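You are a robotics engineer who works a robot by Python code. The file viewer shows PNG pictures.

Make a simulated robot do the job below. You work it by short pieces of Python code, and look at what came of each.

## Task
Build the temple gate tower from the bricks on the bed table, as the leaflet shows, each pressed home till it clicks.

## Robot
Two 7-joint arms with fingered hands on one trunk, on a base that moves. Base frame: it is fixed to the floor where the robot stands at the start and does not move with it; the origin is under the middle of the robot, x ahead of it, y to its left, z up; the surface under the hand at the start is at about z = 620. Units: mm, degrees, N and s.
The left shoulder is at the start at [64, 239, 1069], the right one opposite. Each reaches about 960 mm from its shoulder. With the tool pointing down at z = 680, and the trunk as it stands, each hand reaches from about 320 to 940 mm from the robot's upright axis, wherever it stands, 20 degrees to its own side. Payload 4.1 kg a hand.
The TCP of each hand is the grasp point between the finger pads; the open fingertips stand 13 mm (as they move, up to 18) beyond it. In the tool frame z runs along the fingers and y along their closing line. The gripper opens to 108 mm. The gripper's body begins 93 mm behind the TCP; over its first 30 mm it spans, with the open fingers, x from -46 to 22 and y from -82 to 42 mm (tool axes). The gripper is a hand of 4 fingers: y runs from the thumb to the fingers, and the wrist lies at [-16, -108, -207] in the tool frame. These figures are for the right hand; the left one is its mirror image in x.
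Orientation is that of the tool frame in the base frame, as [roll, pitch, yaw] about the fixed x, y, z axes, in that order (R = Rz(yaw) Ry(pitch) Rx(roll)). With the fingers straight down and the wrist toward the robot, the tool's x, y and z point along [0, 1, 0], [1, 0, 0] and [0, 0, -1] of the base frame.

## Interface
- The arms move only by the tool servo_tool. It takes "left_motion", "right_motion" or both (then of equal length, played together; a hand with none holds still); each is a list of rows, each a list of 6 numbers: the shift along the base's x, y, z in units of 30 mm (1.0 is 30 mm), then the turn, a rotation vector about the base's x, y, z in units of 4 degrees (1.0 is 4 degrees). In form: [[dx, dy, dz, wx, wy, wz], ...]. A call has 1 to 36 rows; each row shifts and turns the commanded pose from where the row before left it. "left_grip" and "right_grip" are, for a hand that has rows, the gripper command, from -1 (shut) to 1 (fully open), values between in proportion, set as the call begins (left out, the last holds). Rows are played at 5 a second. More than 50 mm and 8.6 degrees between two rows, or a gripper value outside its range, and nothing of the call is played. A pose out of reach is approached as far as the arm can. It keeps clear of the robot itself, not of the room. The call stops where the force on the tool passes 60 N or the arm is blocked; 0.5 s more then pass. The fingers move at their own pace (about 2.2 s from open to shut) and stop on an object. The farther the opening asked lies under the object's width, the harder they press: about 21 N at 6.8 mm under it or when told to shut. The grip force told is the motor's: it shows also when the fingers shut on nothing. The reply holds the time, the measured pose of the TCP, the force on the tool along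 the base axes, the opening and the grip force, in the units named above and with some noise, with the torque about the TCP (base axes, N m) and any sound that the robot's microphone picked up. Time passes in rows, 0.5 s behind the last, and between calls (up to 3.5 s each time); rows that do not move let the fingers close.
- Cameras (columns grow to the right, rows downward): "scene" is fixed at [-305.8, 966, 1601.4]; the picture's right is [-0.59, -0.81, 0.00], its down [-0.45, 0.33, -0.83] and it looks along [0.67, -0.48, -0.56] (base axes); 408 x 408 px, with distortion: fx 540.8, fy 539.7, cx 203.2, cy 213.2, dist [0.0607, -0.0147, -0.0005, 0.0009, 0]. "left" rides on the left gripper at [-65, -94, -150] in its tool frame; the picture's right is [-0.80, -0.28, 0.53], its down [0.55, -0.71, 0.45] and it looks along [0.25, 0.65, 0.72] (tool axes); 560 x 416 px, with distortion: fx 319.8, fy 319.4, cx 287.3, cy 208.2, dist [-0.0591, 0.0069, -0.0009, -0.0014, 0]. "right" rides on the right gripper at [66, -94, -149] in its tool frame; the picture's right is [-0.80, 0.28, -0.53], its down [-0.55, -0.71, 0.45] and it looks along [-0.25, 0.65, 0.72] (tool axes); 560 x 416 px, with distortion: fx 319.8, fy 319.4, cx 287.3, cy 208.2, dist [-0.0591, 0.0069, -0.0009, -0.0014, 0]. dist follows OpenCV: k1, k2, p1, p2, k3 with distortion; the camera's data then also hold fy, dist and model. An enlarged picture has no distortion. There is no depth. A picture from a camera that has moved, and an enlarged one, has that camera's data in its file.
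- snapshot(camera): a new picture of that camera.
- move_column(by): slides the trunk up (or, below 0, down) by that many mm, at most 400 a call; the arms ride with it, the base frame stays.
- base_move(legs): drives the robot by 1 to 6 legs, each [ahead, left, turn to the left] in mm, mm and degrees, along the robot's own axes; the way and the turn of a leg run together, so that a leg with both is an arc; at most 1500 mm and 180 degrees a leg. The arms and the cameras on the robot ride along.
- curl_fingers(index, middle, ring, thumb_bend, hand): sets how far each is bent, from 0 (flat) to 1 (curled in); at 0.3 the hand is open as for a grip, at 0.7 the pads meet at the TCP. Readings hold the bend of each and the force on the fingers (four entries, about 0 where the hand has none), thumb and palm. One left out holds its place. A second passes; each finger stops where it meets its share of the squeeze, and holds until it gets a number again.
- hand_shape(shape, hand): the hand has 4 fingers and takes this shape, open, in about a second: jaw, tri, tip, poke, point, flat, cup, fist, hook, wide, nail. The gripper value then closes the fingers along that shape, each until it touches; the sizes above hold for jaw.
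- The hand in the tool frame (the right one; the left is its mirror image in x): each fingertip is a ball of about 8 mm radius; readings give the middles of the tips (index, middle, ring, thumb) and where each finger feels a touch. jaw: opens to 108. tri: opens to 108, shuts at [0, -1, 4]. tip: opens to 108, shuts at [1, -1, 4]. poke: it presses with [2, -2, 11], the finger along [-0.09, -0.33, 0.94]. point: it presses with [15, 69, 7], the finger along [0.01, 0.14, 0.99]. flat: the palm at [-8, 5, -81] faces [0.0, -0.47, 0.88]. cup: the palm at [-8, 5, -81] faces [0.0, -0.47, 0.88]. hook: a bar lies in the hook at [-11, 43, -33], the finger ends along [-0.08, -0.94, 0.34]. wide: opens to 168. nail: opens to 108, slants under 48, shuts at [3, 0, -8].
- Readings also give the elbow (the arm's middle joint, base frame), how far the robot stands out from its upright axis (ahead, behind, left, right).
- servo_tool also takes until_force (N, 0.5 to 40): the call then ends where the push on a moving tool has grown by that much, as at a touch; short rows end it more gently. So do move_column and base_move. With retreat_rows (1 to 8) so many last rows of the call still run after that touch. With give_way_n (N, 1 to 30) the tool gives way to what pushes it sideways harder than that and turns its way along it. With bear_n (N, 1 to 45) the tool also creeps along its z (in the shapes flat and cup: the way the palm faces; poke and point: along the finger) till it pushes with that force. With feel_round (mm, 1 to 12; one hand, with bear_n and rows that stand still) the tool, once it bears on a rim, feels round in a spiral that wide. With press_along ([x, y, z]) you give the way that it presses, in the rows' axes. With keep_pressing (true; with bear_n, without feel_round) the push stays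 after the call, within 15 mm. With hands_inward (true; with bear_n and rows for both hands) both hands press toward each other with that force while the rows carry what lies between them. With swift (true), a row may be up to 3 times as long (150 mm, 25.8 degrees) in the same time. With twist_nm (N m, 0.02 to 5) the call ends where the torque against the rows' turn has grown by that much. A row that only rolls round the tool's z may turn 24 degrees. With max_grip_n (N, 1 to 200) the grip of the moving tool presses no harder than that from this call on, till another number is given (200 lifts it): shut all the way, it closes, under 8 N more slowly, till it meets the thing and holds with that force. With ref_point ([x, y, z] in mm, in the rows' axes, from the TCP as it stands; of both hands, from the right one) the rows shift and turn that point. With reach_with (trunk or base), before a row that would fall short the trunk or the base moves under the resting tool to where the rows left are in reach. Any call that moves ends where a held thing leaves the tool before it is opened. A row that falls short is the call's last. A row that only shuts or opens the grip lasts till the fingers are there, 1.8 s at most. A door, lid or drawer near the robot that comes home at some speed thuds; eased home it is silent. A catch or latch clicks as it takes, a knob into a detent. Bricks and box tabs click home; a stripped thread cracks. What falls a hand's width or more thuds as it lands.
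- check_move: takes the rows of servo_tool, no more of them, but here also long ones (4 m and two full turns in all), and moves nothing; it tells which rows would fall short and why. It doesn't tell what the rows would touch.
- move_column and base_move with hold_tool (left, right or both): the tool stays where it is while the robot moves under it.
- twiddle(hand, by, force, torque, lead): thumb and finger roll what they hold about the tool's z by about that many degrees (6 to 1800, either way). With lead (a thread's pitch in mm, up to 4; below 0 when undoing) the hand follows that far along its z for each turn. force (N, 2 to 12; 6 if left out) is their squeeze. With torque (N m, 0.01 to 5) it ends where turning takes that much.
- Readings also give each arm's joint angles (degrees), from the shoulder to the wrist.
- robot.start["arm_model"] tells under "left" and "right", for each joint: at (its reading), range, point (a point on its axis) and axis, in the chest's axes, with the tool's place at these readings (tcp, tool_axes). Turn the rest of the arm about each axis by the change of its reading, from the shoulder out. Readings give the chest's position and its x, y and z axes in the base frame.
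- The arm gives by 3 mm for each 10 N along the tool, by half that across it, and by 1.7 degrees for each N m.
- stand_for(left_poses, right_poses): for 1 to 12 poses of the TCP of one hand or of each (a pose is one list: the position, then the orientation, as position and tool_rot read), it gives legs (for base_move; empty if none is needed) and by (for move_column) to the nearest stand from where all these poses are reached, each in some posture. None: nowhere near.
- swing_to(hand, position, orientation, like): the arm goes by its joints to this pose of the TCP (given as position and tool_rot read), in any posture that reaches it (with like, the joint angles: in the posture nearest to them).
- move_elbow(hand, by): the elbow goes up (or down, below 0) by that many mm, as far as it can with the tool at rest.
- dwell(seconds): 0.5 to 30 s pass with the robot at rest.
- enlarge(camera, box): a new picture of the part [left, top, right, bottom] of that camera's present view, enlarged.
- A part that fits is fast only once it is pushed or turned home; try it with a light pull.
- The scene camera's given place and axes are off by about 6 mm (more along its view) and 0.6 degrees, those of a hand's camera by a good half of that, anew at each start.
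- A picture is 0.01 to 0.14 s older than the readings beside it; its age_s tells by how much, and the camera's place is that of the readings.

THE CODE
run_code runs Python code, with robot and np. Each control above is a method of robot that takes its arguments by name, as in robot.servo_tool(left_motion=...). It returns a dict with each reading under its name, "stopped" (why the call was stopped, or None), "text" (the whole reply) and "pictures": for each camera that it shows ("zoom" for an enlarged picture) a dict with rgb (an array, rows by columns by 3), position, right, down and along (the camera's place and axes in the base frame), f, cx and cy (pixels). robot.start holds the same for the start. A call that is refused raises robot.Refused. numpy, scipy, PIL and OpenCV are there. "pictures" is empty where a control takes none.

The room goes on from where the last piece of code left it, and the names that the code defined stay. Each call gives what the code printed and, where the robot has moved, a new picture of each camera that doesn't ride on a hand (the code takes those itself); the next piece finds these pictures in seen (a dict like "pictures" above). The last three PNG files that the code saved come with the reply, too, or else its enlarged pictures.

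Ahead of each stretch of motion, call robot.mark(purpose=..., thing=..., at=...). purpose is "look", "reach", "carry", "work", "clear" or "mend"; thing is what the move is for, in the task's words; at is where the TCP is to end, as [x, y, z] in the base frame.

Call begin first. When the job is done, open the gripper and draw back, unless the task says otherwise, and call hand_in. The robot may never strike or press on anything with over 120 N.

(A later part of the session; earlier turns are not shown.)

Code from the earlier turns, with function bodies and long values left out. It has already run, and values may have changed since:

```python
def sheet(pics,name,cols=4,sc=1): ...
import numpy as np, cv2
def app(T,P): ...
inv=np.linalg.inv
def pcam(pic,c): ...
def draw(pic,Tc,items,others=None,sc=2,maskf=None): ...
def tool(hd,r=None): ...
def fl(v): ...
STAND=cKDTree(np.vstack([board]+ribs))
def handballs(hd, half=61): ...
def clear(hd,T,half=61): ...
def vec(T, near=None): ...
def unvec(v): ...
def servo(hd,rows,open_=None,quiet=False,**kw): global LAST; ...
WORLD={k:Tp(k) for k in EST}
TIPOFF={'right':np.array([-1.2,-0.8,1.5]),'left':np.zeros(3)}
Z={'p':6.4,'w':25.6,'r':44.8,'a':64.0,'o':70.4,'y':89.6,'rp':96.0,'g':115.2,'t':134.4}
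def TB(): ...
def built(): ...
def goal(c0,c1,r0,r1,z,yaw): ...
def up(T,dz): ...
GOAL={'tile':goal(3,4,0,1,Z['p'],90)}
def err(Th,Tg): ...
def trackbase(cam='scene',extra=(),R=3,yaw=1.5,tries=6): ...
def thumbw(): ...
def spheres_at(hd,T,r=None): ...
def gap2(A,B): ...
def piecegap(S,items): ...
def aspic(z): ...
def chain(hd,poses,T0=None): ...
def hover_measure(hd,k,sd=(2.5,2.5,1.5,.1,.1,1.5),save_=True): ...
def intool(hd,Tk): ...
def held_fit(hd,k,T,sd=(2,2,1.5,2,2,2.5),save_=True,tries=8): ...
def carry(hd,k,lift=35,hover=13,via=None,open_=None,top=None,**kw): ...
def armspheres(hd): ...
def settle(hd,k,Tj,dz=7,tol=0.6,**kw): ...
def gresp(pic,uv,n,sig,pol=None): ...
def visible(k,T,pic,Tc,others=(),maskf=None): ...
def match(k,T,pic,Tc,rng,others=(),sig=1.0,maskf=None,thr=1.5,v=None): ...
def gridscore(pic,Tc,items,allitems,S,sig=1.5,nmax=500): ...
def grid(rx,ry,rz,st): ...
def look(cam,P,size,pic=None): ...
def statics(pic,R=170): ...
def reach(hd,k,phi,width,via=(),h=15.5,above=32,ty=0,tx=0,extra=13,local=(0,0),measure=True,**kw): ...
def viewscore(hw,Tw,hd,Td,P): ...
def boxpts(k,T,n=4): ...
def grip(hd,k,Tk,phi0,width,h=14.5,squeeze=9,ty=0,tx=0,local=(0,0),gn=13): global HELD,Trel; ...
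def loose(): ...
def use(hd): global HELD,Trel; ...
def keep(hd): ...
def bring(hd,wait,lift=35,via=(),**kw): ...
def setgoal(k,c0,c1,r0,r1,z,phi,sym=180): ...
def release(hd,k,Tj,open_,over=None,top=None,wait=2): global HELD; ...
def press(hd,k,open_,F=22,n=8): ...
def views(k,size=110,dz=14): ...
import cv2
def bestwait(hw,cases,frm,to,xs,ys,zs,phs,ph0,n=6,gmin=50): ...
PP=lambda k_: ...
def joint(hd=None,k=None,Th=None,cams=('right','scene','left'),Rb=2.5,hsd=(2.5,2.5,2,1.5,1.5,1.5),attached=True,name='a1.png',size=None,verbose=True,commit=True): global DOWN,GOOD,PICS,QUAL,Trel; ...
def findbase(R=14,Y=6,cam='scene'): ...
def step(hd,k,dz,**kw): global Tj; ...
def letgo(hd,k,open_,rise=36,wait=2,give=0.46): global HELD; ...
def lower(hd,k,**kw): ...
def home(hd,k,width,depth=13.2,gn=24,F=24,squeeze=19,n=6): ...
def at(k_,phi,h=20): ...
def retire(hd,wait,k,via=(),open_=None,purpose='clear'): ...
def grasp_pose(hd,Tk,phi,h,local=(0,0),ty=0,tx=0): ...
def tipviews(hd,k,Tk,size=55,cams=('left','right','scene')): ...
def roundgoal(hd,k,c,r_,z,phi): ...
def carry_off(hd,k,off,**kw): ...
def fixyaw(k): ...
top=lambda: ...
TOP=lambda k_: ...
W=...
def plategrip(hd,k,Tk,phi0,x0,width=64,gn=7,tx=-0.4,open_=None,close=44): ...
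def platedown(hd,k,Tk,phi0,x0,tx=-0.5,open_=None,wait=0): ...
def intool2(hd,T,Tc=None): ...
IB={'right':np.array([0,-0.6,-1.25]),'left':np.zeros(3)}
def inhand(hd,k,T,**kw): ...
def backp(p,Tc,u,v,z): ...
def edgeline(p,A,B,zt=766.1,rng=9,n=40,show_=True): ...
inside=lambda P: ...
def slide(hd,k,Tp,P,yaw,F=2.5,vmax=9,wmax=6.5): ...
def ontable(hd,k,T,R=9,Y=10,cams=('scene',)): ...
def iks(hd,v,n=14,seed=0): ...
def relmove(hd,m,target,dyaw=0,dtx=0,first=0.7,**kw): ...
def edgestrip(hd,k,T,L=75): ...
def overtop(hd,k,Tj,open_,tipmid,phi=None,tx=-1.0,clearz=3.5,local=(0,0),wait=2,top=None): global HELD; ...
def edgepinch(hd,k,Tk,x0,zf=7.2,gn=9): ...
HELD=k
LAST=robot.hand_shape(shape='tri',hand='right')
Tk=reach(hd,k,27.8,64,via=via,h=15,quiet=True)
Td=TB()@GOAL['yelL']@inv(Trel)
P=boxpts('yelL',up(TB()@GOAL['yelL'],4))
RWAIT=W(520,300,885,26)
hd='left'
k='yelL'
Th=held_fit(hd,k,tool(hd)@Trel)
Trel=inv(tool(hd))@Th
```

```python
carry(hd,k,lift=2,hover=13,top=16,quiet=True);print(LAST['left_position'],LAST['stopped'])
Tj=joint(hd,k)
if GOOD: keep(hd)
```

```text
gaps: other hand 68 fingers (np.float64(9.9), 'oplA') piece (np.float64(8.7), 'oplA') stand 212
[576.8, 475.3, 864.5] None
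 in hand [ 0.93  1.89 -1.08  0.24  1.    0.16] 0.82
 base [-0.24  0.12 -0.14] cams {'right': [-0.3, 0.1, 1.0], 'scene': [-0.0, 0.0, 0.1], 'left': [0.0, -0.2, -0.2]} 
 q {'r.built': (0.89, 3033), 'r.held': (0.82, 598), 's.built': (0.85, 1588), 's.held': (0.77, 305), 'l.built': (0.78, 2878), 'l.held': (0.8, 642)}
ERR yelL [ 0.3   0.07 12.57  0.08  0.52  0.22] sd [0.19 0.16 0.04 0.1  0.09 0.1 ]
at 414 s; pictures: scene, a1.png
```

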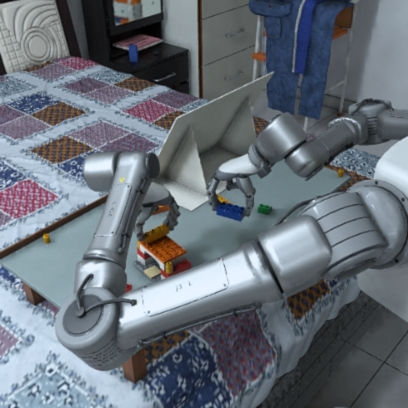

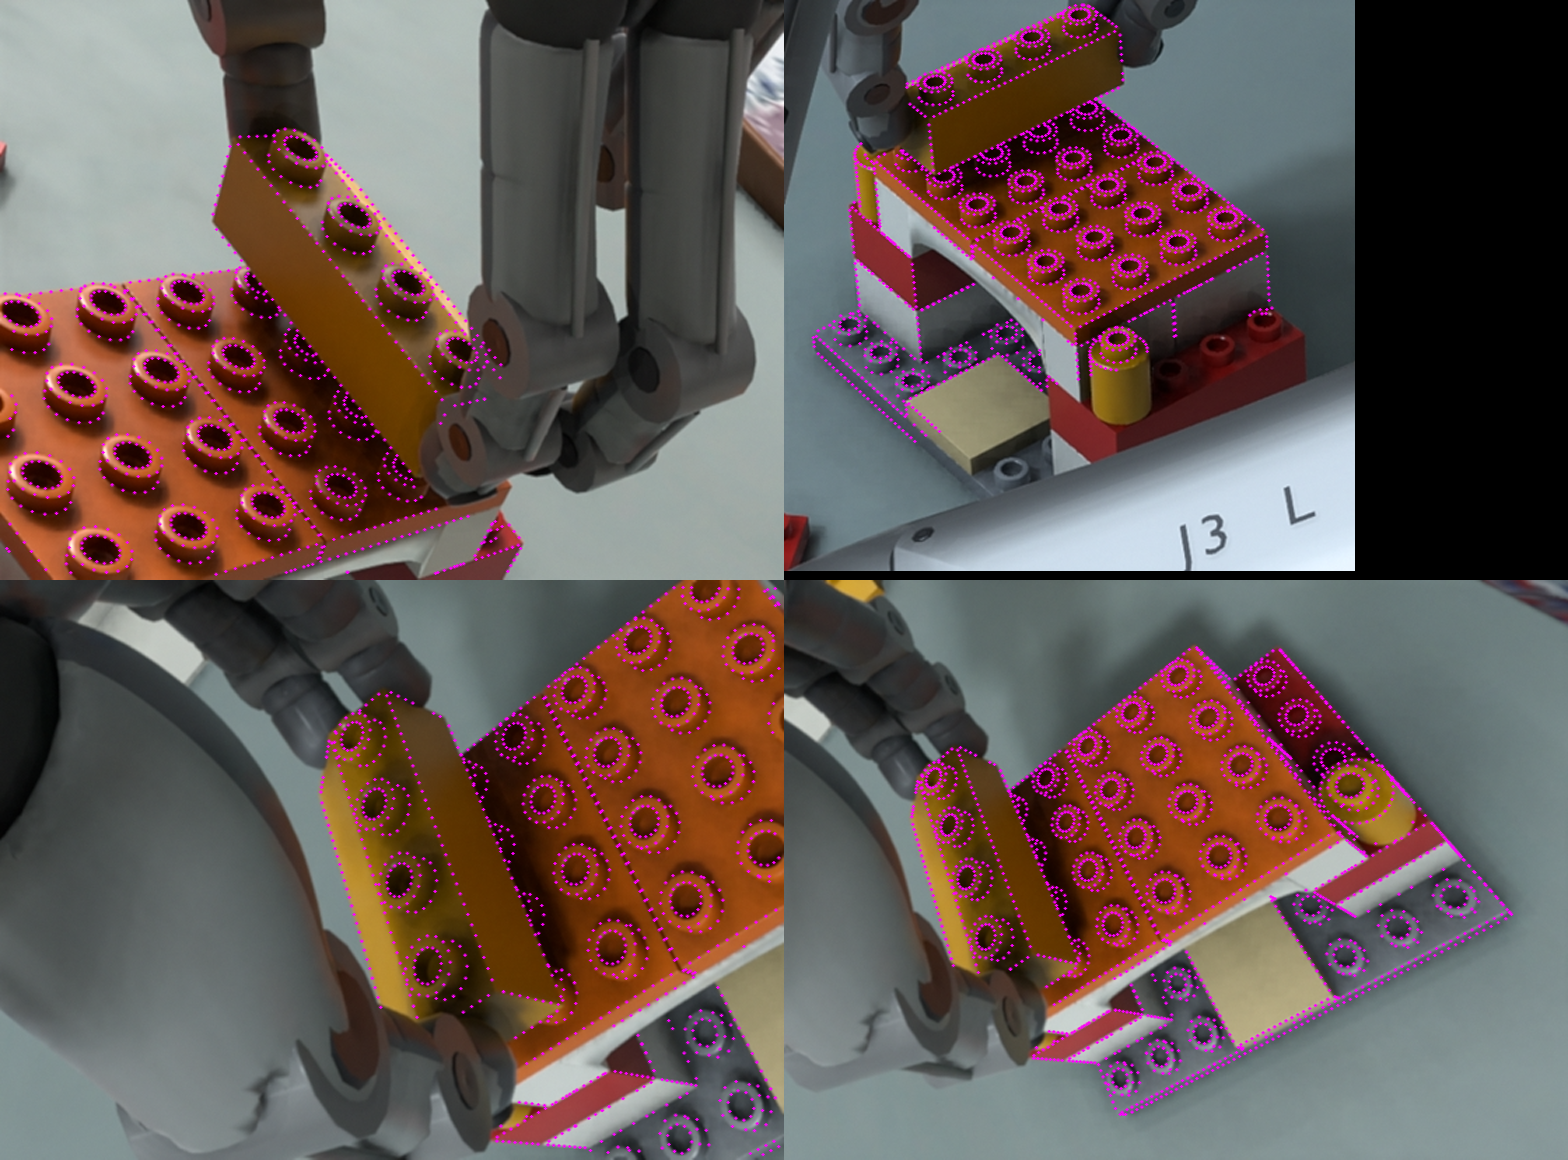

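```python
ok=lower(hd,k)
if ok: c,Tk=home(hd,k,64)
```

```text
pos [576.2, 476.1, 856.4] F [0.2, 0.1, 0.7] grip 11.2 None 
 in hand [-0.88 -1.88  1.56 -0.41  0.34 -0.14] 0.82
 base [-0.08  0.1   0.03] cams {'right': [-0.4, 0.2, 0.9], 'scene': [-0.0, 0.0, 0.0], 'left': [0.7, 1.3, 0.3]} 
 q {'r.built': (0.9, 2848), 'r.held': (0.83, 600), 's.built': (0.88, 1439), 's.held': (0.81, 308), 'l.built': (0.8, 2731), 'l.held': (0.82, 642)}
ERR yelL [-0.04  0.39  6.48  0.33  0.27  0.19] sd [0.17 0.15 0.04 0.1  0.09 0.1 ]
pos [575.4, 476.5, 854.8] F [0.8, -0.3, 0.9] grip 11.1 None 
 in hand [ 0.45  0.49 -0.91 -0.29  0.02  0.09] 0.86
 base [-0.58 -0.27  0.02] cams {'right': [-0.5, 0.0, 1.0], 'scene': [-0.0, 0.0, 0.0], 'left': [0.5, 0.3, -0.0]} 
 q {'r.built': (0.9, 2860), 'r.held': (0.84, 600), 's.built': (0.87, 1555), 's.held': (0.82, 316), 'l.built': (0.78, 2929), 'l.held': (0.86, 636)}
ERR yelL [ 0.32  0.16  3.48 -0.05 -0.26 -0.1 ] sd [0.17 0.16 0.04 0.1  0.09 0.1 ]
in the lead-in: True
press [576.3, 475.9, 849.0] F [-1.1, 1.6, 18.8] grip 21.5 gap 54.4 None no click
 base [ 0.14 -0.08  0.09] cams {'right': [-0.8, -0.4, 1.8], 'scene': [0.0, 0.0, 0.2], 'left': [0.8, 0.3, 0.6]} 
 q {'r.built': (0.9, 2787), 'r.held': (0.81, 544), 's.built': (0.89, 1555), 's.held': (0.9, 287), 'l.built': (0.77, 2806), 'l.held': (0.82, 562)}
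ERR yelL [ 0.27  0.01  0.53 -0.1  -1.96 -0.29] sd [0.17 0.16 0.04 0.09 0.09 0.1 ]
at 419 s; pictures: scene, a1.png
```

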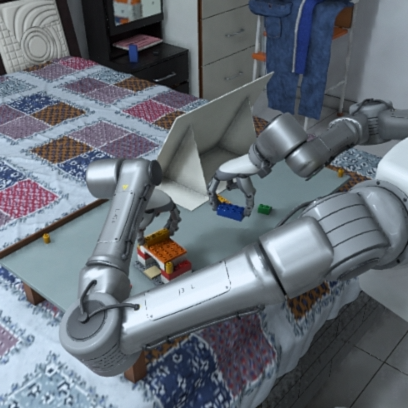

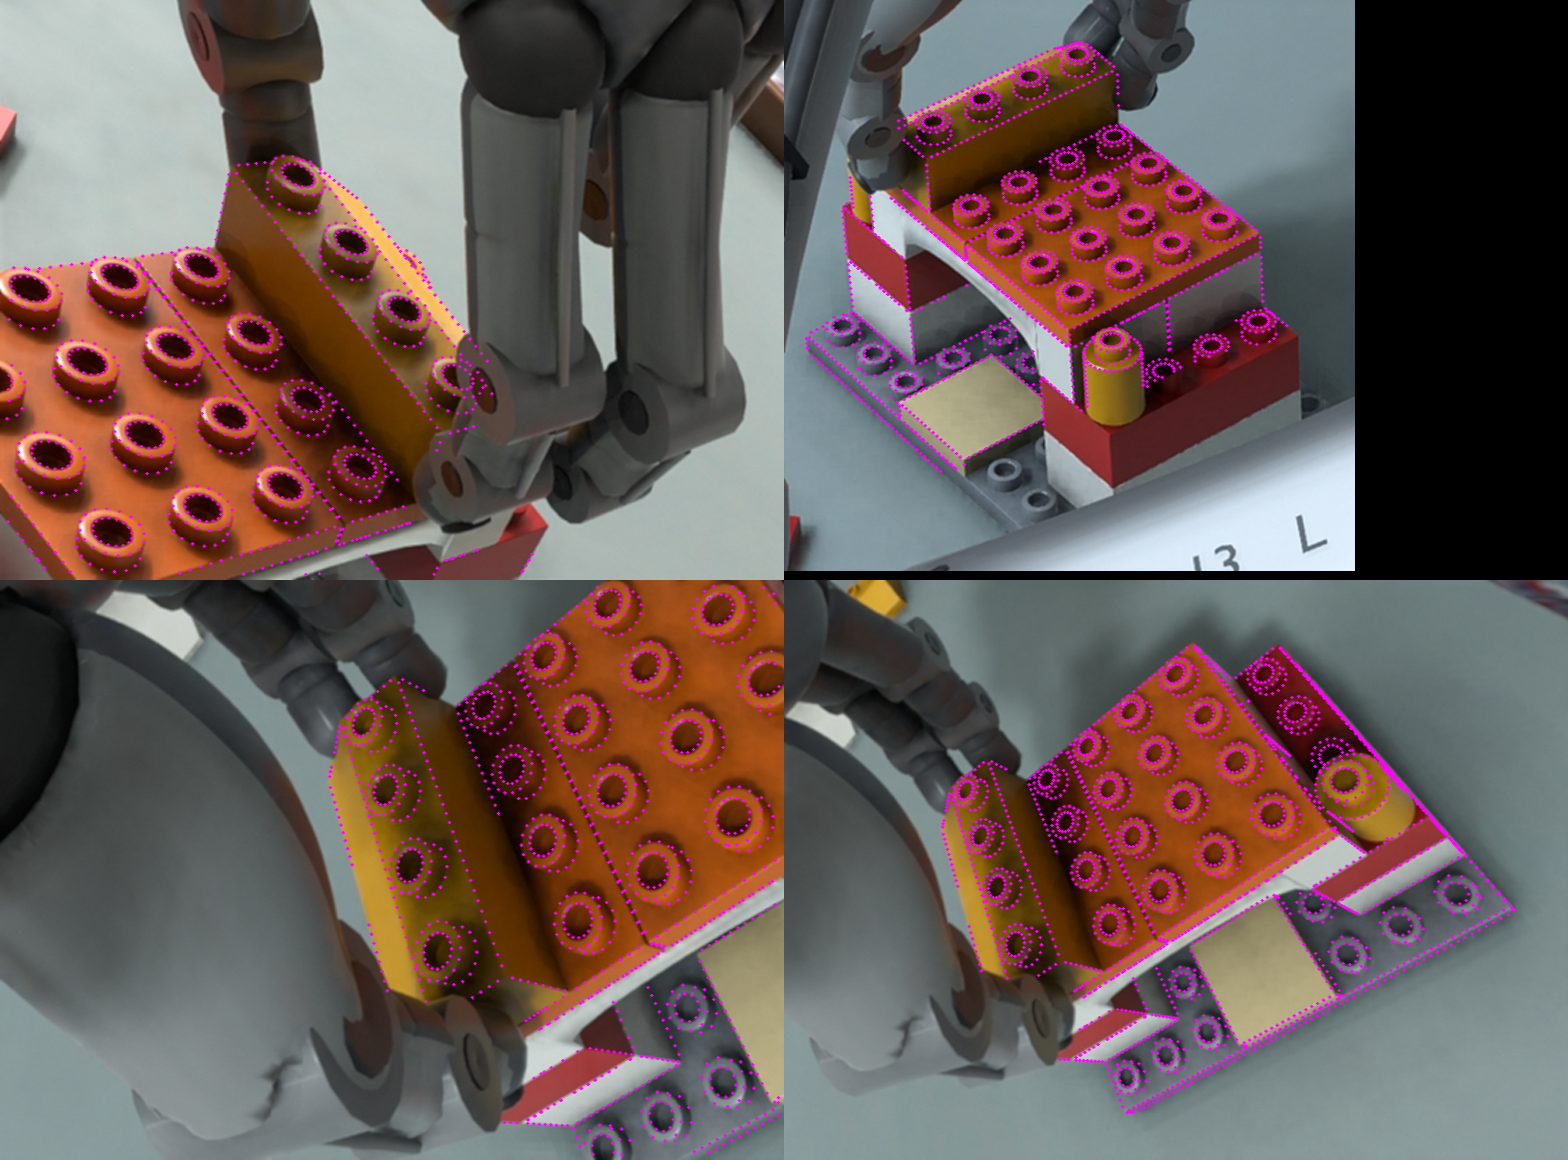

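```python
def nudge(hd,k,dz,ru=0,rv=0,n=4,F=10,ref=-15):
    B=TB()[:3,:3];w=B@np.array([ru,rv,0.])
    r=servo(hd,[fl(np.r_[0,0,-dz/n/30,w/n/4])]*n,ref_point=[0,0,ref],until_force=F,quiet=True)
    c='click' in r['text'];print('press',r[hd+'_position'],'F',r[hd+'_ft_force'],'grip',r[hd+'_grip_force'],r['stopped'],'CLICK' if c else 'no click',r[hd+'_touch'])
    Tk=joint(hd,k,Th=up(TB()@GOAL[k],0.3),attached=False);return c,Tk
c,Tk=nudge(hd,k,2.5,rv=2.5)
```

```text
press [577.3, 475.5, 848.9] F [-1.1, 2.5, 24.5] grip 20.5 None CLICK [[-10.3, 30.9, 4.3], [9.2, 30.4, 4.5], None, [4.0, -32.8, 1.4]]
 base [-0.14  0.13 -0.15] cams {'right': [-0.9, -0.2, 1.8], 'scene': [-0.0, 0.0, 0.0], 'left': [0.4, 0.3, 0.0]} 
 q {'r.built': (0.89, 2706), 'r.held': (0.81, 542), 's.built': (0.88, 1372), 's.held': (0.85, 283), 'l.built': (0.79, 2658), 'l.held': (0.85, 566)}
ERR yelL [ 0.24  0.13 -0.08  0.11 -0.17 -0.02] sd [0.18 0.16 0.04 0.1  0.09 0.1 ]
at 420 s; pictures: scene, a1.png
```

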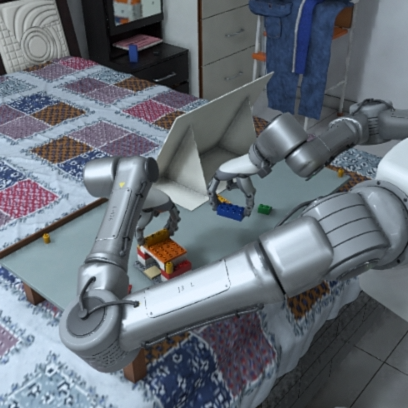

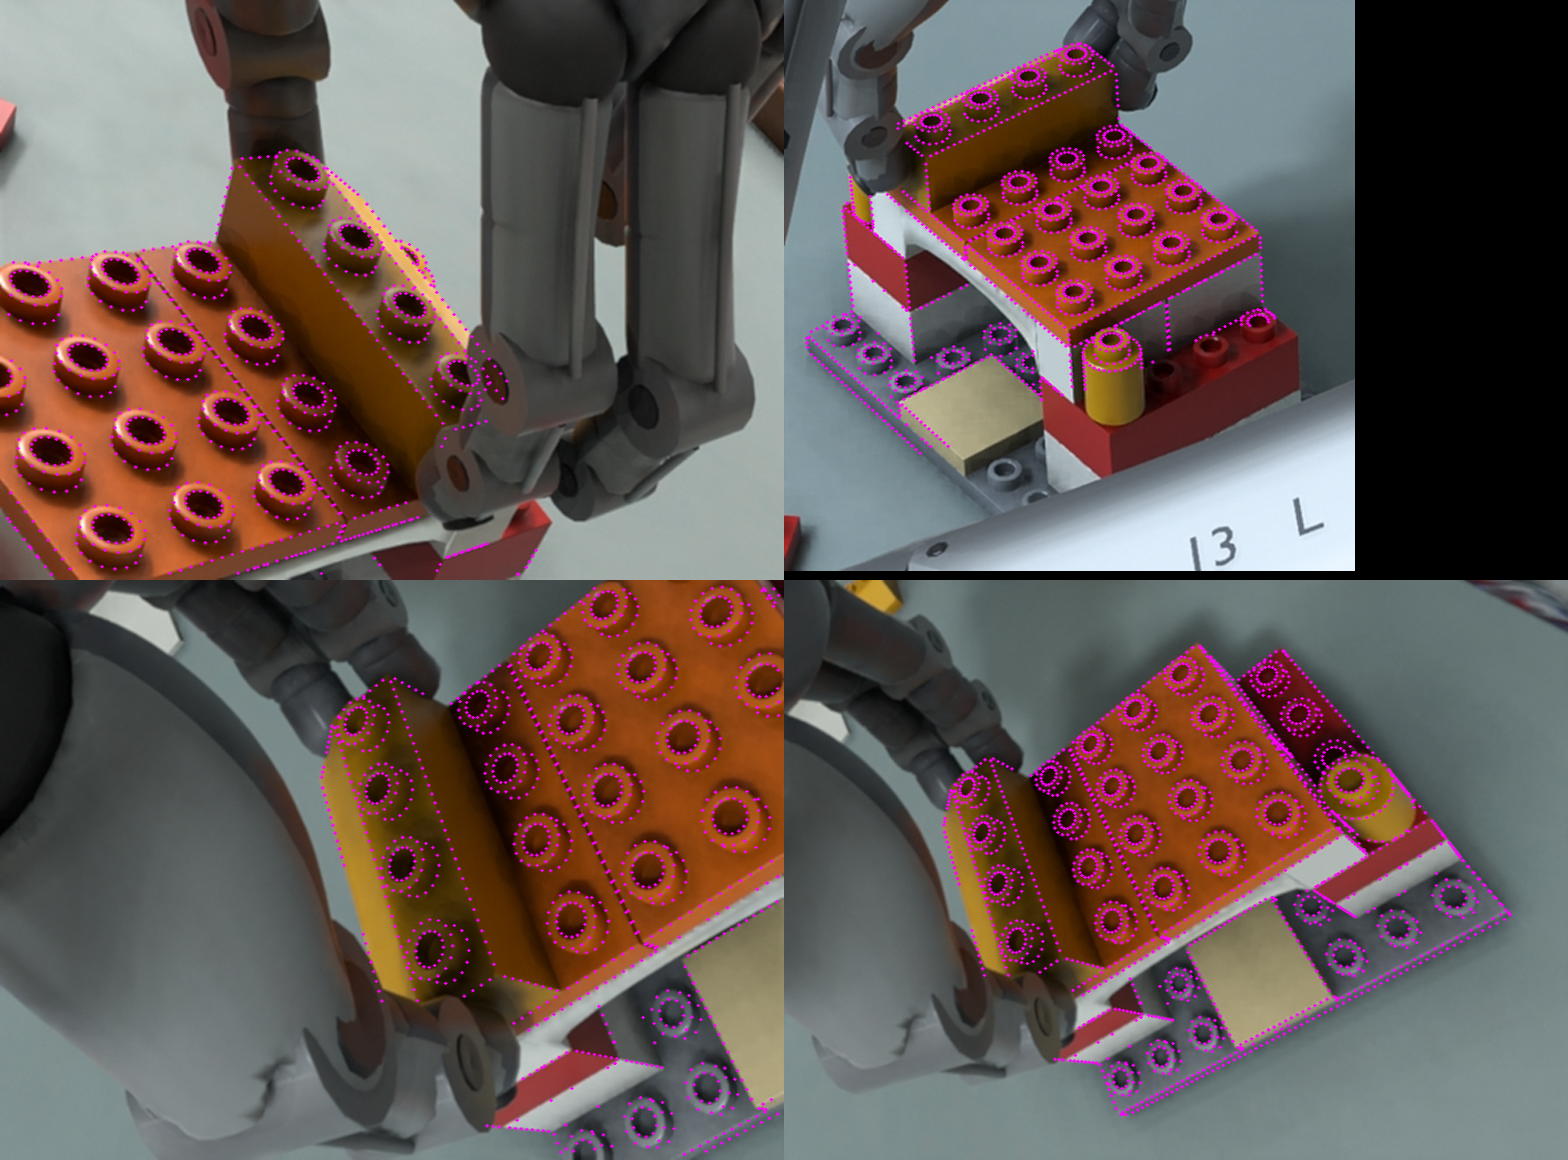

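```python
letgo(hd,k,78,rise=36)
use('right');hd='right';k='blue'
setgoal(k,3,4,1,4,Z['o'],93)
GOAL['yelR']=goal(5,6,1,4,Z['o'],180)
cases=[('right',up(TB()@GOAL['blue']@inv(Trel),4),boxpts('blue',up(TB()@GOAL['blue'],4))),('right',at('yelR',93,12),boxpts('yelR',up(TB()@GOAL['yelR'],4)))]
bestwait('left',cases,tool('left')[:3,3],np.array([544,611,790.]),range(500,620,20),range(610,720,20),(885,905),(-85,-75,-62,-50,-40),-62)
print([viewscore('left',unvec(W(550,675,885,-62)),*c) for c in cases])
```

```text
off [576.8, 476.5, 885.7] rose 36.8 [0.9, 0.1, 0.6] None []
goal blue hand heading 93.0 yaw 180
   (0.3, [0.75, 0.75], 294, 56, 301, 500, 650, 885, -40)
   (0.28, [0.75, 0.75], 307, 58, 320, 500, 650, 905, -40)
   (0.23, [0.75, 0.69], 318, 51, 320, 500, 650, 905, -50)
   (0.22, [0.75, 0.72], 320, 78, 346, 500, 670, 905, -40)
   (0.22, [0.75, 0.66], 286, 55, 288, 520, 650, 885, -40)
   (0.18, [0.72, 0.62], 311, 51, 307, 520, 650, 905, -50)
[(np.float64(0.47), 329), (np.float64(0.28), 322)]
at 422 s; pictures: scene
```

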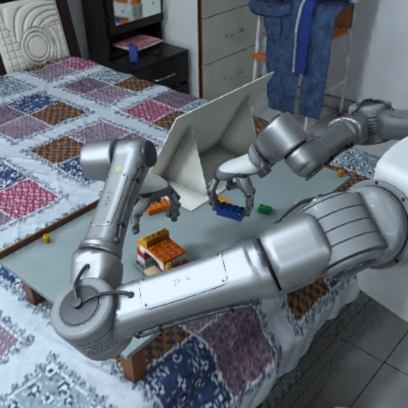

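```python
LWAIT=W(510,660,890,-44)
a=vec(tool('left'));a[2]+=8;a[1]+=25
retire('left',LWAIT,'yelL',via=[a])
print(LAST['left_elbow'])
Th=held_fit(hd,k,tool(hd)@Trel);Trel=inv(tool(hd))@Th;keep(hd)
carry_off(hd,k,(-4,0),lift=2,hover=13,top=22,via=[W(520,420,890,75)],quiet=True);print(LAST['right_position'],LAST['stopped'],LAST['right_elbow'])
Tj=joint(hd,k)
if GOOD: keep(hd)
```

```text
gaps: other hand 61 fingers (np.float64(17.1), 'yelL')
[509.9, 658.6, 890.2] None
[108.4, 827.1, 1065.6]
 held blue [-1.47  0.94  1.47  0.39 -0.35  0.51] (np.float64(4.08), 0.91, 396) in tool [-2.1  -1.8  19.33]
gaps: other hand 58 fingers (np.float64(4.6), 'yelL') piece (np.float64(4.0), 'yelL') stand 137
Traceback (most recent call last):
  File "code194", line 6, in <module>
    carry_off(hd,k,(-4,0),lift=2,hover=13,top=22,via=[W(520,420,890,75)],quiet=True);print(LAST['right_position'],LAST['stopped'],LAST['right_elbow'])
    ~~~~~~~~~^^^^^^^^^^^^^^^^^^^^^^^^^^^^^^^^^^^^^^^^^^^^^^^^^^^^^^^^^^^^^^^^^^^^^^^
  File "code119", line 5, in carry_off
    try: return carry(hd,k,**kw)
                ~~~~~^^^^^^^^^^^
  File "code74", line 15, in carry
    assert g1>25 and g2[0]>2 and g3[0]>4 and g4>3
           ^^^^^^^^^^^^^^^^^^^^^^^^^^^^^^^^^^^^^^
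AssertionError
at 425 s; pictures: scene, a1.png
```

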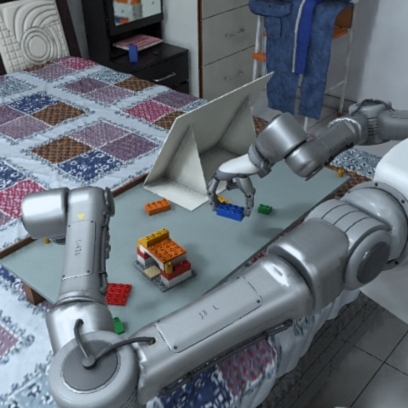

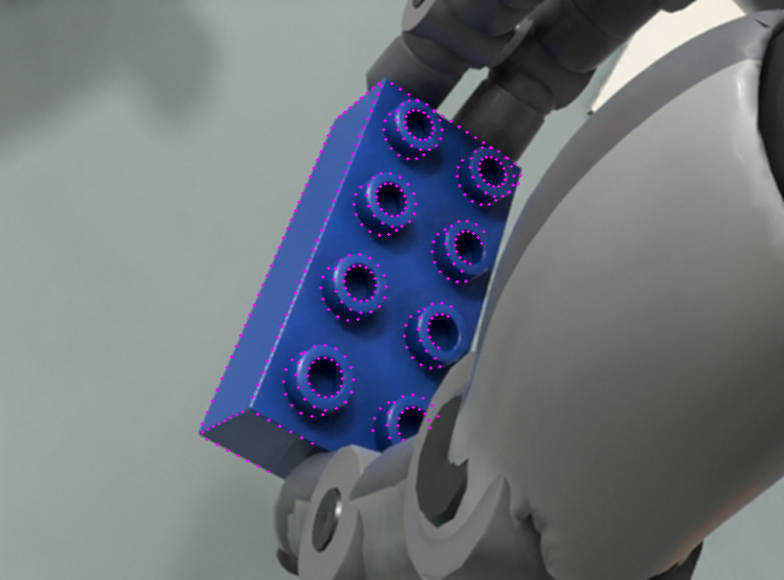

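```python
carry_off(hd,k,(-5,0),lift=2,hover=13,top=22,via=[W(520,420,890,75)],quiet=True);print(LAST['right_position'],LAST['stopped'],LAST['right_elbow'])
Tj=joint(hd,k)
if GOOD: keep(hd)
```

```text
gaps: other hand 58 fingers (np.float64(5.5), 'yelL') piece (np.float64(5.0), 'yelL') stand 138
[541.7, 475.9, 867.1] None [473.4, 34.4, 1064.7]
 in hand [ 0.29  0.37  0.24 -0.55 -0.01 -0.02] 0.92
 base [ 0.89  0.46 -0.14] cams {'right': [-0.7, -0.0, 0.2], 'scene': [-0.0, 0.0, 0.1], 'left': [-0.8, -0.3, 1.1]} 
 q {'r.built': (0.86, 2430), 'r.held': (0.91, 796), 's.built': (0.86, 1785), 's.held': (0.86, 451), 'l.built': (0.76, 2750), 'l.held': (0.72, 760)}
ERR blue [-8.57  0.5  13.78 -0.41  0.34  0.08] sd [0.18 0.16 0.04 0.09 0.13 0.07]
at 428 s; pictures: scene, a1.png
```

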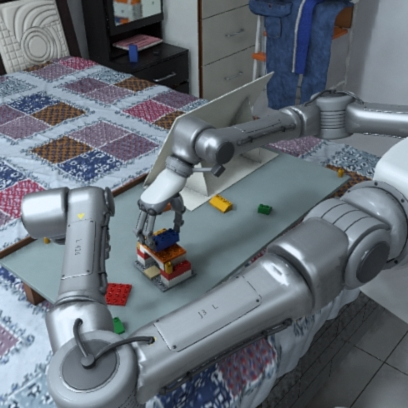

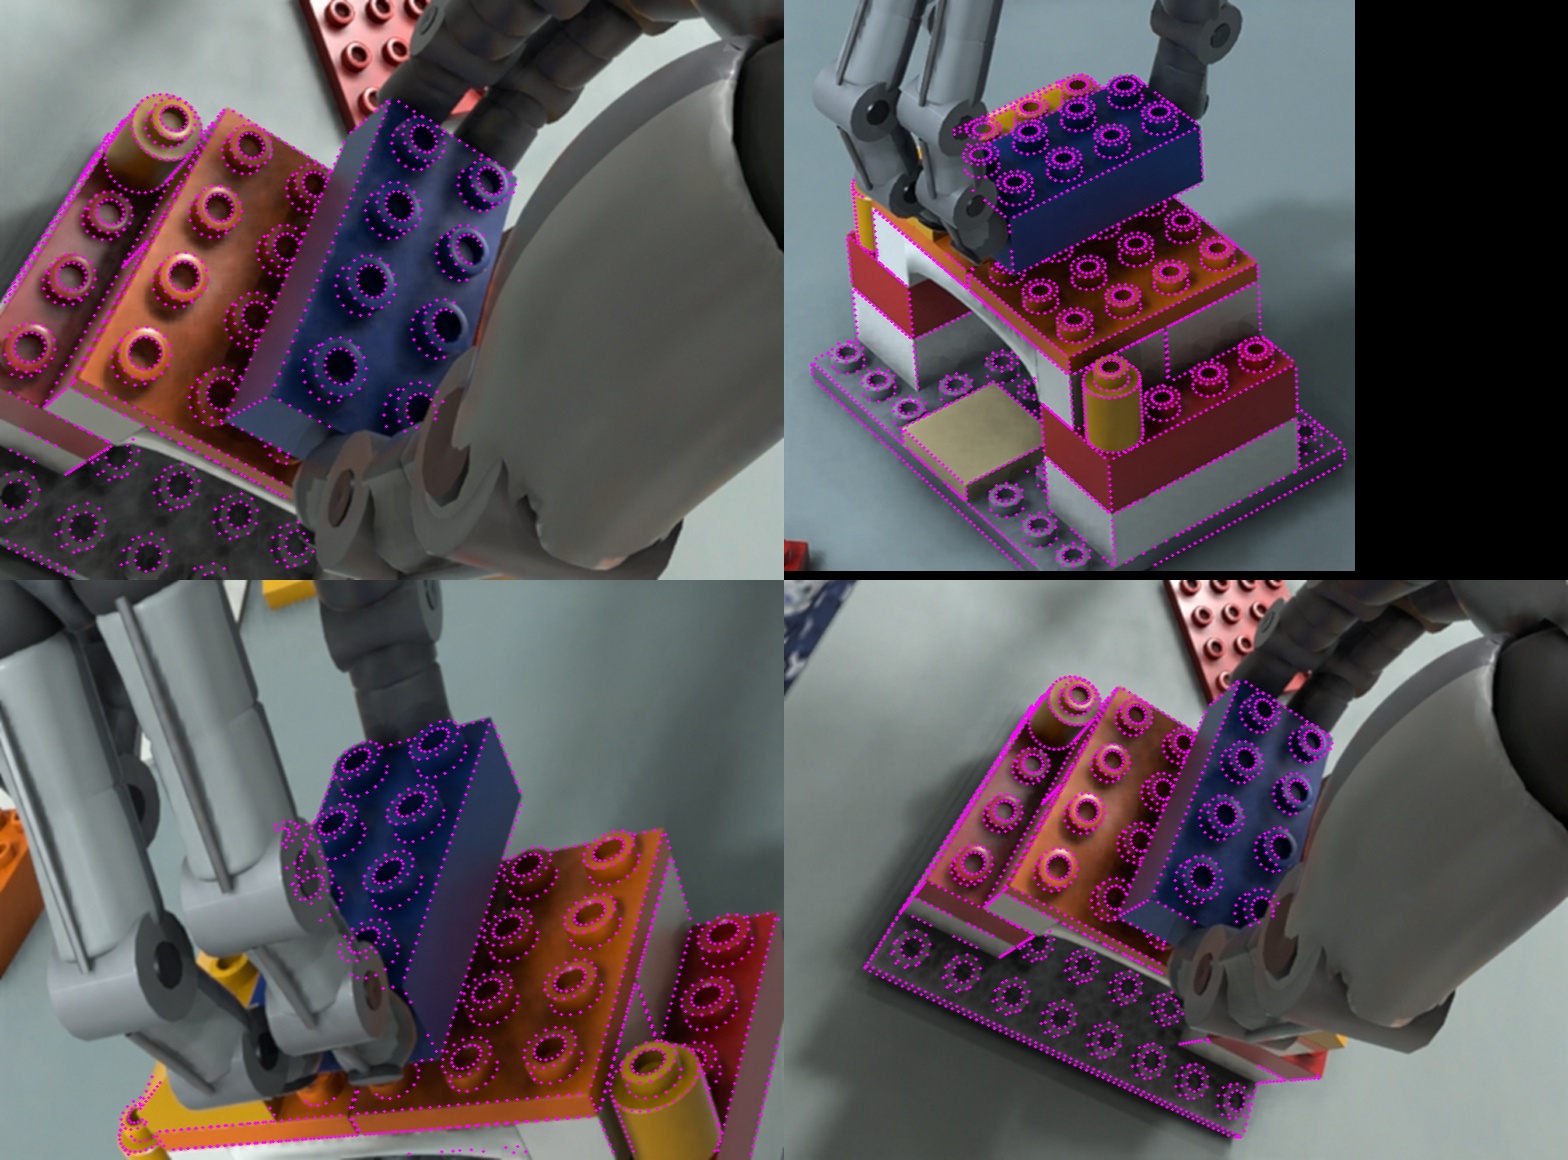

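```python
e=step(hd,k,6.6,vmax=4,off=(-0.9,0),until_force=3)
```

```text
pos [550.0, 475.8, 859.2] F [-0.8, -0.2, -0.3] grip 9.2 None 
 in hand [-2.87  0.22  0.53  0.22  1.15 -0.07] 0.91
 base [0.11 0.03 0.06] cams {'right': [1.1, 0.2, 0.2], 'scene': [-0.0, 0.0, 0.1], 'left': [-0.6, -0.4, 1.3]} 
 q {'r.built': (0.85, 2453), 'r.held': (0.9, 808), 's.built': (0.86, 1735), 's.held': (0.84, 455), 'l.built': (0.75, 2765), 'l.held': (0.76, 780)}
ERR blue [-1.32  0.38  6.37 -0.07  0.95 -0.05] sd [0.18 0.15 0.04 0.08 0.13 0.07]
at 429 s; pictures: scene, a1.png
```

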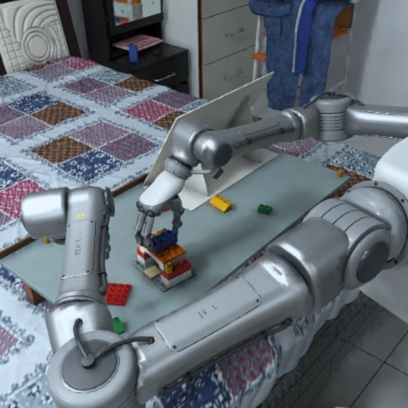

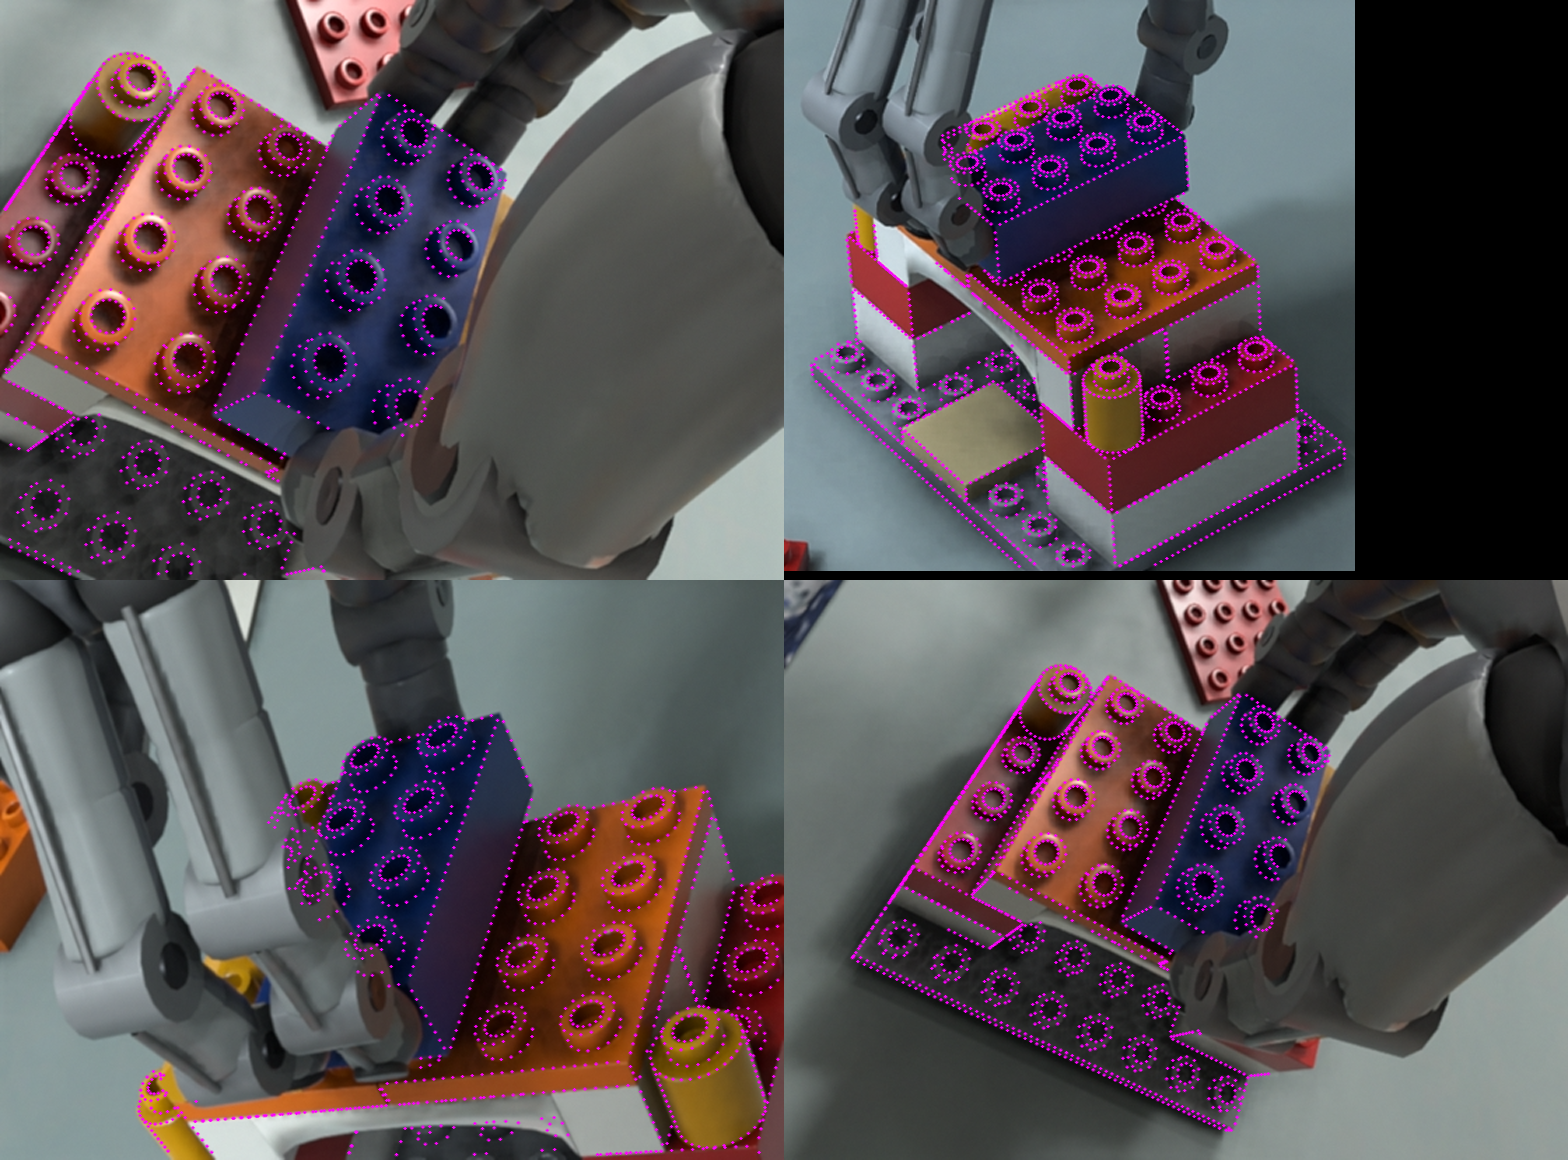

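```python
print(LAST['right_touch'],LAST['right_finger forces'],LAST['right_mean force'])
ok=lower(hd,k)
print(LAST['right_touch'],LAST['right_finger forces'])
if ok: c,Tk=home(hd,k,64)
```

```text
Traceback (most recent call last):
  File "code197", line 1, in <module>
    print(LAST['right_touch'],LAST['right_finger forces'],LAST['right_mean force'])
                                                          ~~~~^^^^^^^^^^^^^^^^^^^^
KeyError: 'right_mean force'
at 429 s; pictures: none, as the robot has not moved
```

```python
print(LAST['right_touch'],LAST['right_finger forces'])
ok=lower(hd,k)
print(LAST['right_touch'],LAST['right_finger forces'])
if ok: c,Tk=home(hd,k,64)
```

```text
[[10.0, 32.8, 3.9], [-8.3, 31.9, 5.3], None, [-4.1, -32.0, 3.0]] [4.6, 4.5, 0.0, 0.0, 9.1, 0.0]
pos [550.8, 475.0, 856.5] F [-1.1, 0.6, 2.2] grip 9.8 None 
 in hand [ 0.97  0.47 -0.53  0.25  0.15  0.17] 0.91
 base [ 0.22 -0.11 -0.06] cams {'right': [0.9, 0.4, 0.4], 'scene': [0.0, 0.0, 0.2], 'left': [-0.6, -0.4, 1.2]} 
 q {'r.built': (0.85, 2475), 'r.held': (0.91, 804), 's.built': (0.87, 1742), 's.held': (0.87, 449), 'l.built': (0.76, 2793), 'l.held': (0.76, 766)}
ERR blue [ 0.23  0.16  3.41 -0.    0.36  0.05] sd [0.18 0.15 0.04 0.09 0.13 0.07]
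in the lead-in: True
[[10.0, 32.3, 4.5], [-8.8, 32.4, 4.8], None, [-4.5, -32.3, 3.0]] [4.5, 4.6, 0.1, 0.0, 9.0, 0.0]
press [550.6, 475.3, 850.1] F [0.5, 0.5, 19.4] grip 21.1 gap 54.5 None CLICK
 base [-0.06  0.07 -0.01] cams {'right': [-0.1, -0.7, 0.9], 'scene': [0.0, 0.0, 0.2], 'left': [-0.3, 0.7, 0.3]} 
 q {'r.built': (0.85, 2559), 'r.held': (0.94, 690), 's.built': (0.89, 1644), 's.held': (0.85, 422), 'l.built': (0.79, 2608), 'l.held': (0.78, 692)}
ERR blue [ 0.23  0.11  0.1   0.02 -0.36  0.08] sd [0.18 0.15 0.03 0.08 0.14 0.07]
at 433 s; pictures: scene, a1.png
```

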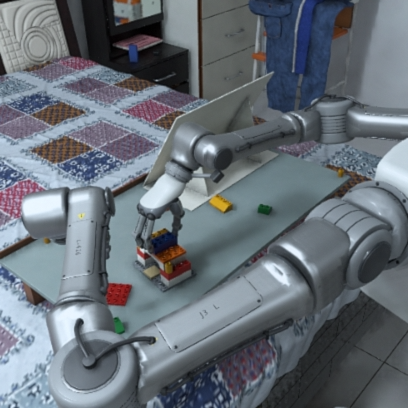

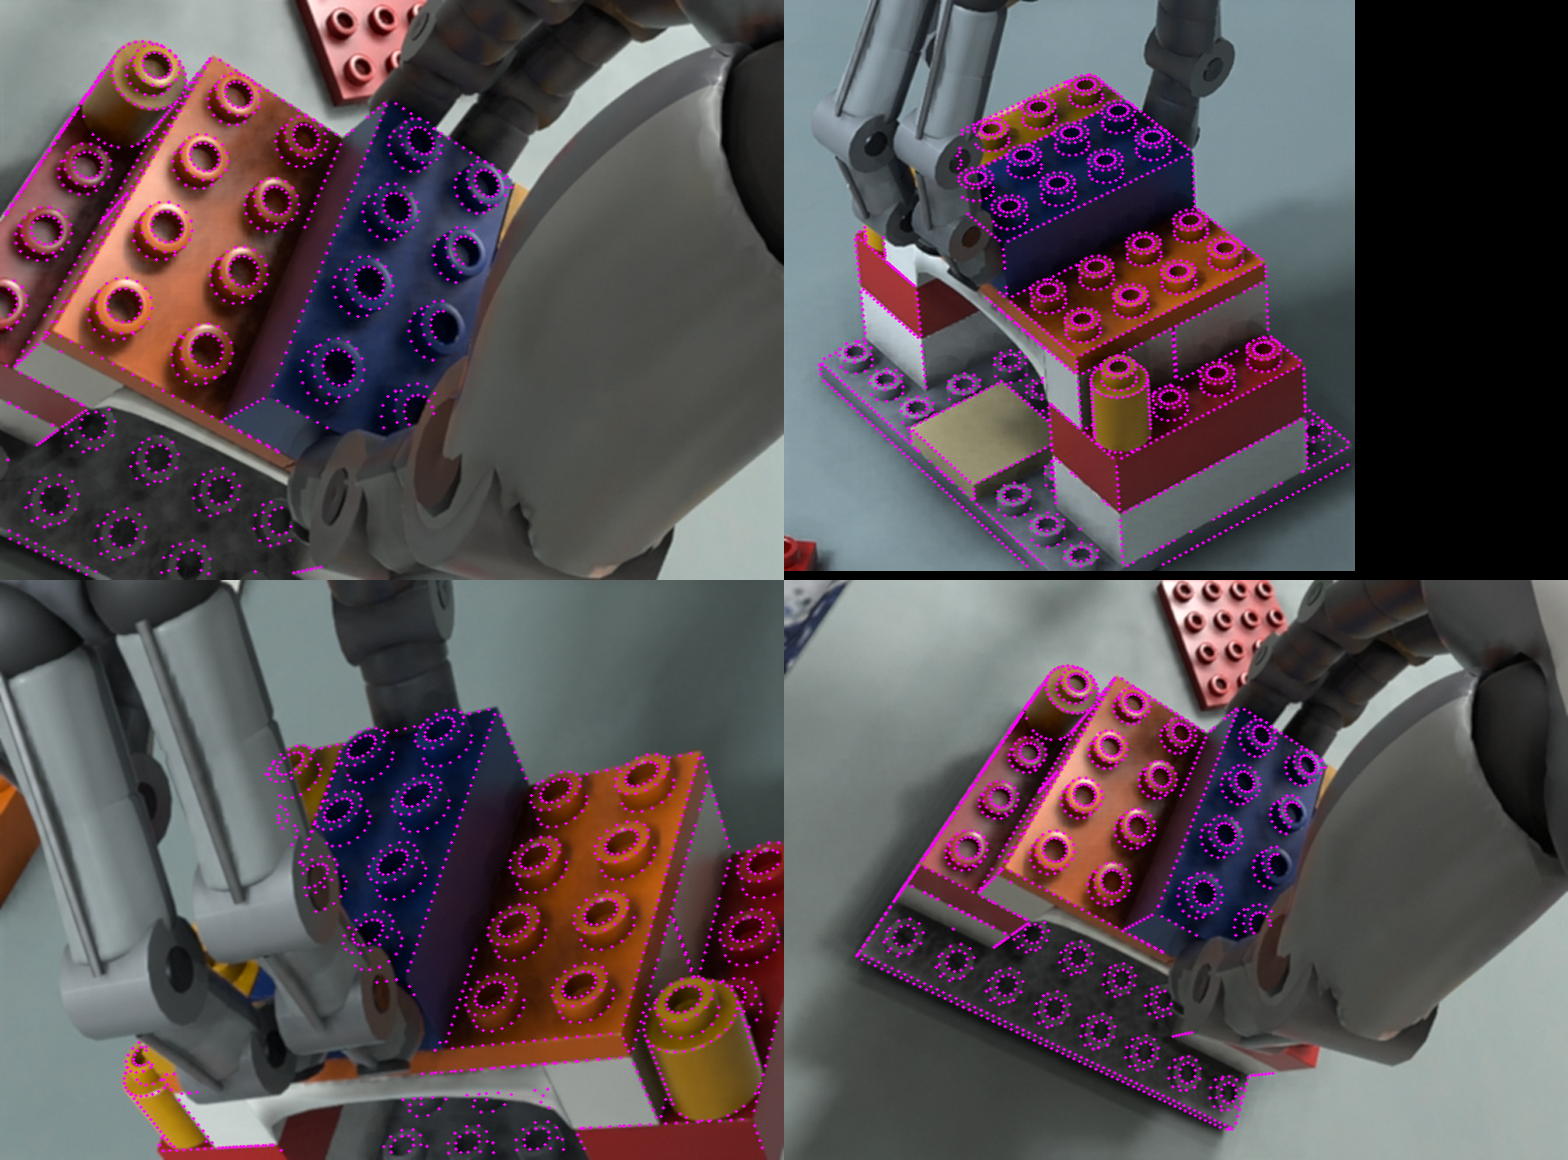

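```python
letgo(hd,k,77,rise=36)
k='yelR'
g=grasp_pose(hd,WORLD[k],2.2,11.6,(-4.2,0),-6,0);print(g.round(1),unvec(g)[:3,:3].round(2),clear(hd,unvec(g),47))
a=vec(tool(hd));a[1]-=30;a[2]+=6
via=[a,W(590,300,880,40,-3)]
print(chain(hd,via+[g]))
Tk=reach(hd,k,2.2,64,via=via,h=11.6,ty=-6,local=(-4.2,0),above=34,quiet=True)
print(LAST['right_position'],LAST['right_tool_rot'],LAST['right_joint angles'],LAST['right_elbow'])
```

```text
off [551.5, 474.1, 886.2] rose 36.1 [-0.5, -0.3, -0.7] None []
[681.1 201.4 779.2   2.2  -6.    0. ] [[-0.04  1.    0.  ]
 [ 0.99  0.04 -0.1 ]
 [-0.1   0.   -0.99]] -2.6610085707209308
every row is in reach
gaps: other hand 54 fingers (np.float64(14.9), 'yelR') rows 16
  yelR seen [ 1.98 -1.53 -1.53 -0.01 -0.04  0.09] (np.float64(4.37), 0.86, 355)
 in tool [ 6.46  1.87 51.46]
[681.1, 201.6, 814.3] [179.9, 6.0, 92.2] [64.9, 28.7, -72.4, 101.4, 31.9, -88.2, 80.1] [448.1, -117.3, 1001.0]
at 439 s; pictures: scene, a1.png
```

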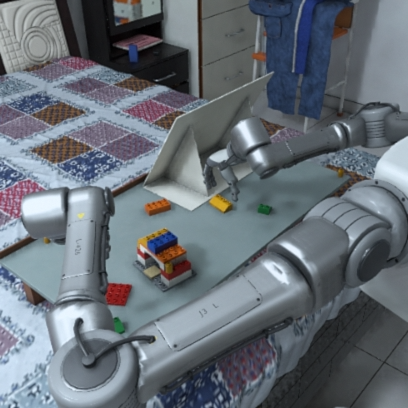

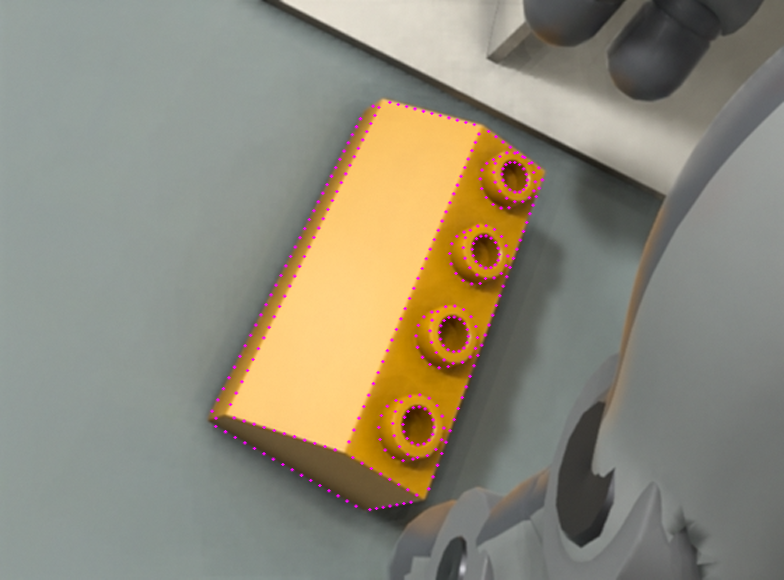

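```python
def clear_detail(hd,T,half):
    B=handballs(hd,half);P=app(T,B[:,:3]);d,i=STAND.query(P);d=d-B[:,3];o=np.argsort(d)[:5]
    for j in o: print(round(d[j],1),B[j].round(0),P[j].round(0),STAND.data[i[j]].round(0))
g=grasp_pose(hd,Tk,2.2,11.6,(-4.2,0),-6,0)
clear_detail(hd,unvec(g),47)
S=spheres_at(hd,unvec(g));d,i=STAND.query(S[:,:3]);d=d-S[:,3];o=np.argsort(d)[:5]
for j in o: print('real',round(d[j],1),S[j].round(0),STAND.data[i[j]].round(0))
ims=[]
for c,sz in(('right',200),('scene',200),('left',260)):
    p=look(c,np.array([725,210,790.]),sz)
    if p is None: continue
    im=draw(p,p['Tc'],[(k,Tk)],sc=1.4)
    Q=STAND.data;Q=Q[np.linalg.norm(Q-[730,210,790],axis=1)<130]
    for uv in pcam(p,app(inv(p['Tc']),Q[::3])): cv2.circle(im,(int(uv[0]*1.4),int(uv[1]*1.4)),1,(0,255,0),-1)
    ims.append(im)
sheet(ims,'a1.png',2)
```

```text
-4.6 [  0.  55. -25.  20.] [738. 205. 802.] [753. 207. 801.]
-2.9 [ 0. 47.  5. 18.] [730. 201. 773.] [742. 205. 765.]
4.2 [  0.  50. -55.  24.] [733. 208. 832.] [761. 209. 828.]
23.3 [-10.  25. -85.  38.] [708. 200. 863.] [766. 210. 847.]
86.9 [ -10.  -40. -105.   42.] [643. 199. 883.] [766. 210. 847.]
real 3.7 [738. 213. 796.  10.] [750. 207. 792.]
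real 4.0 [740. 213. 802.  10.] [753. 207. 801.]
real 4.0 [743. 215. 815.  11.] [756. 208. 810.]
real 4.0 [743. 215. 815.  11.] [756. 208. 810.]
real 4.0 [737. 212. 790.  10.] [748. 206. 783.]
at 439 s; pictures: a1.png
```

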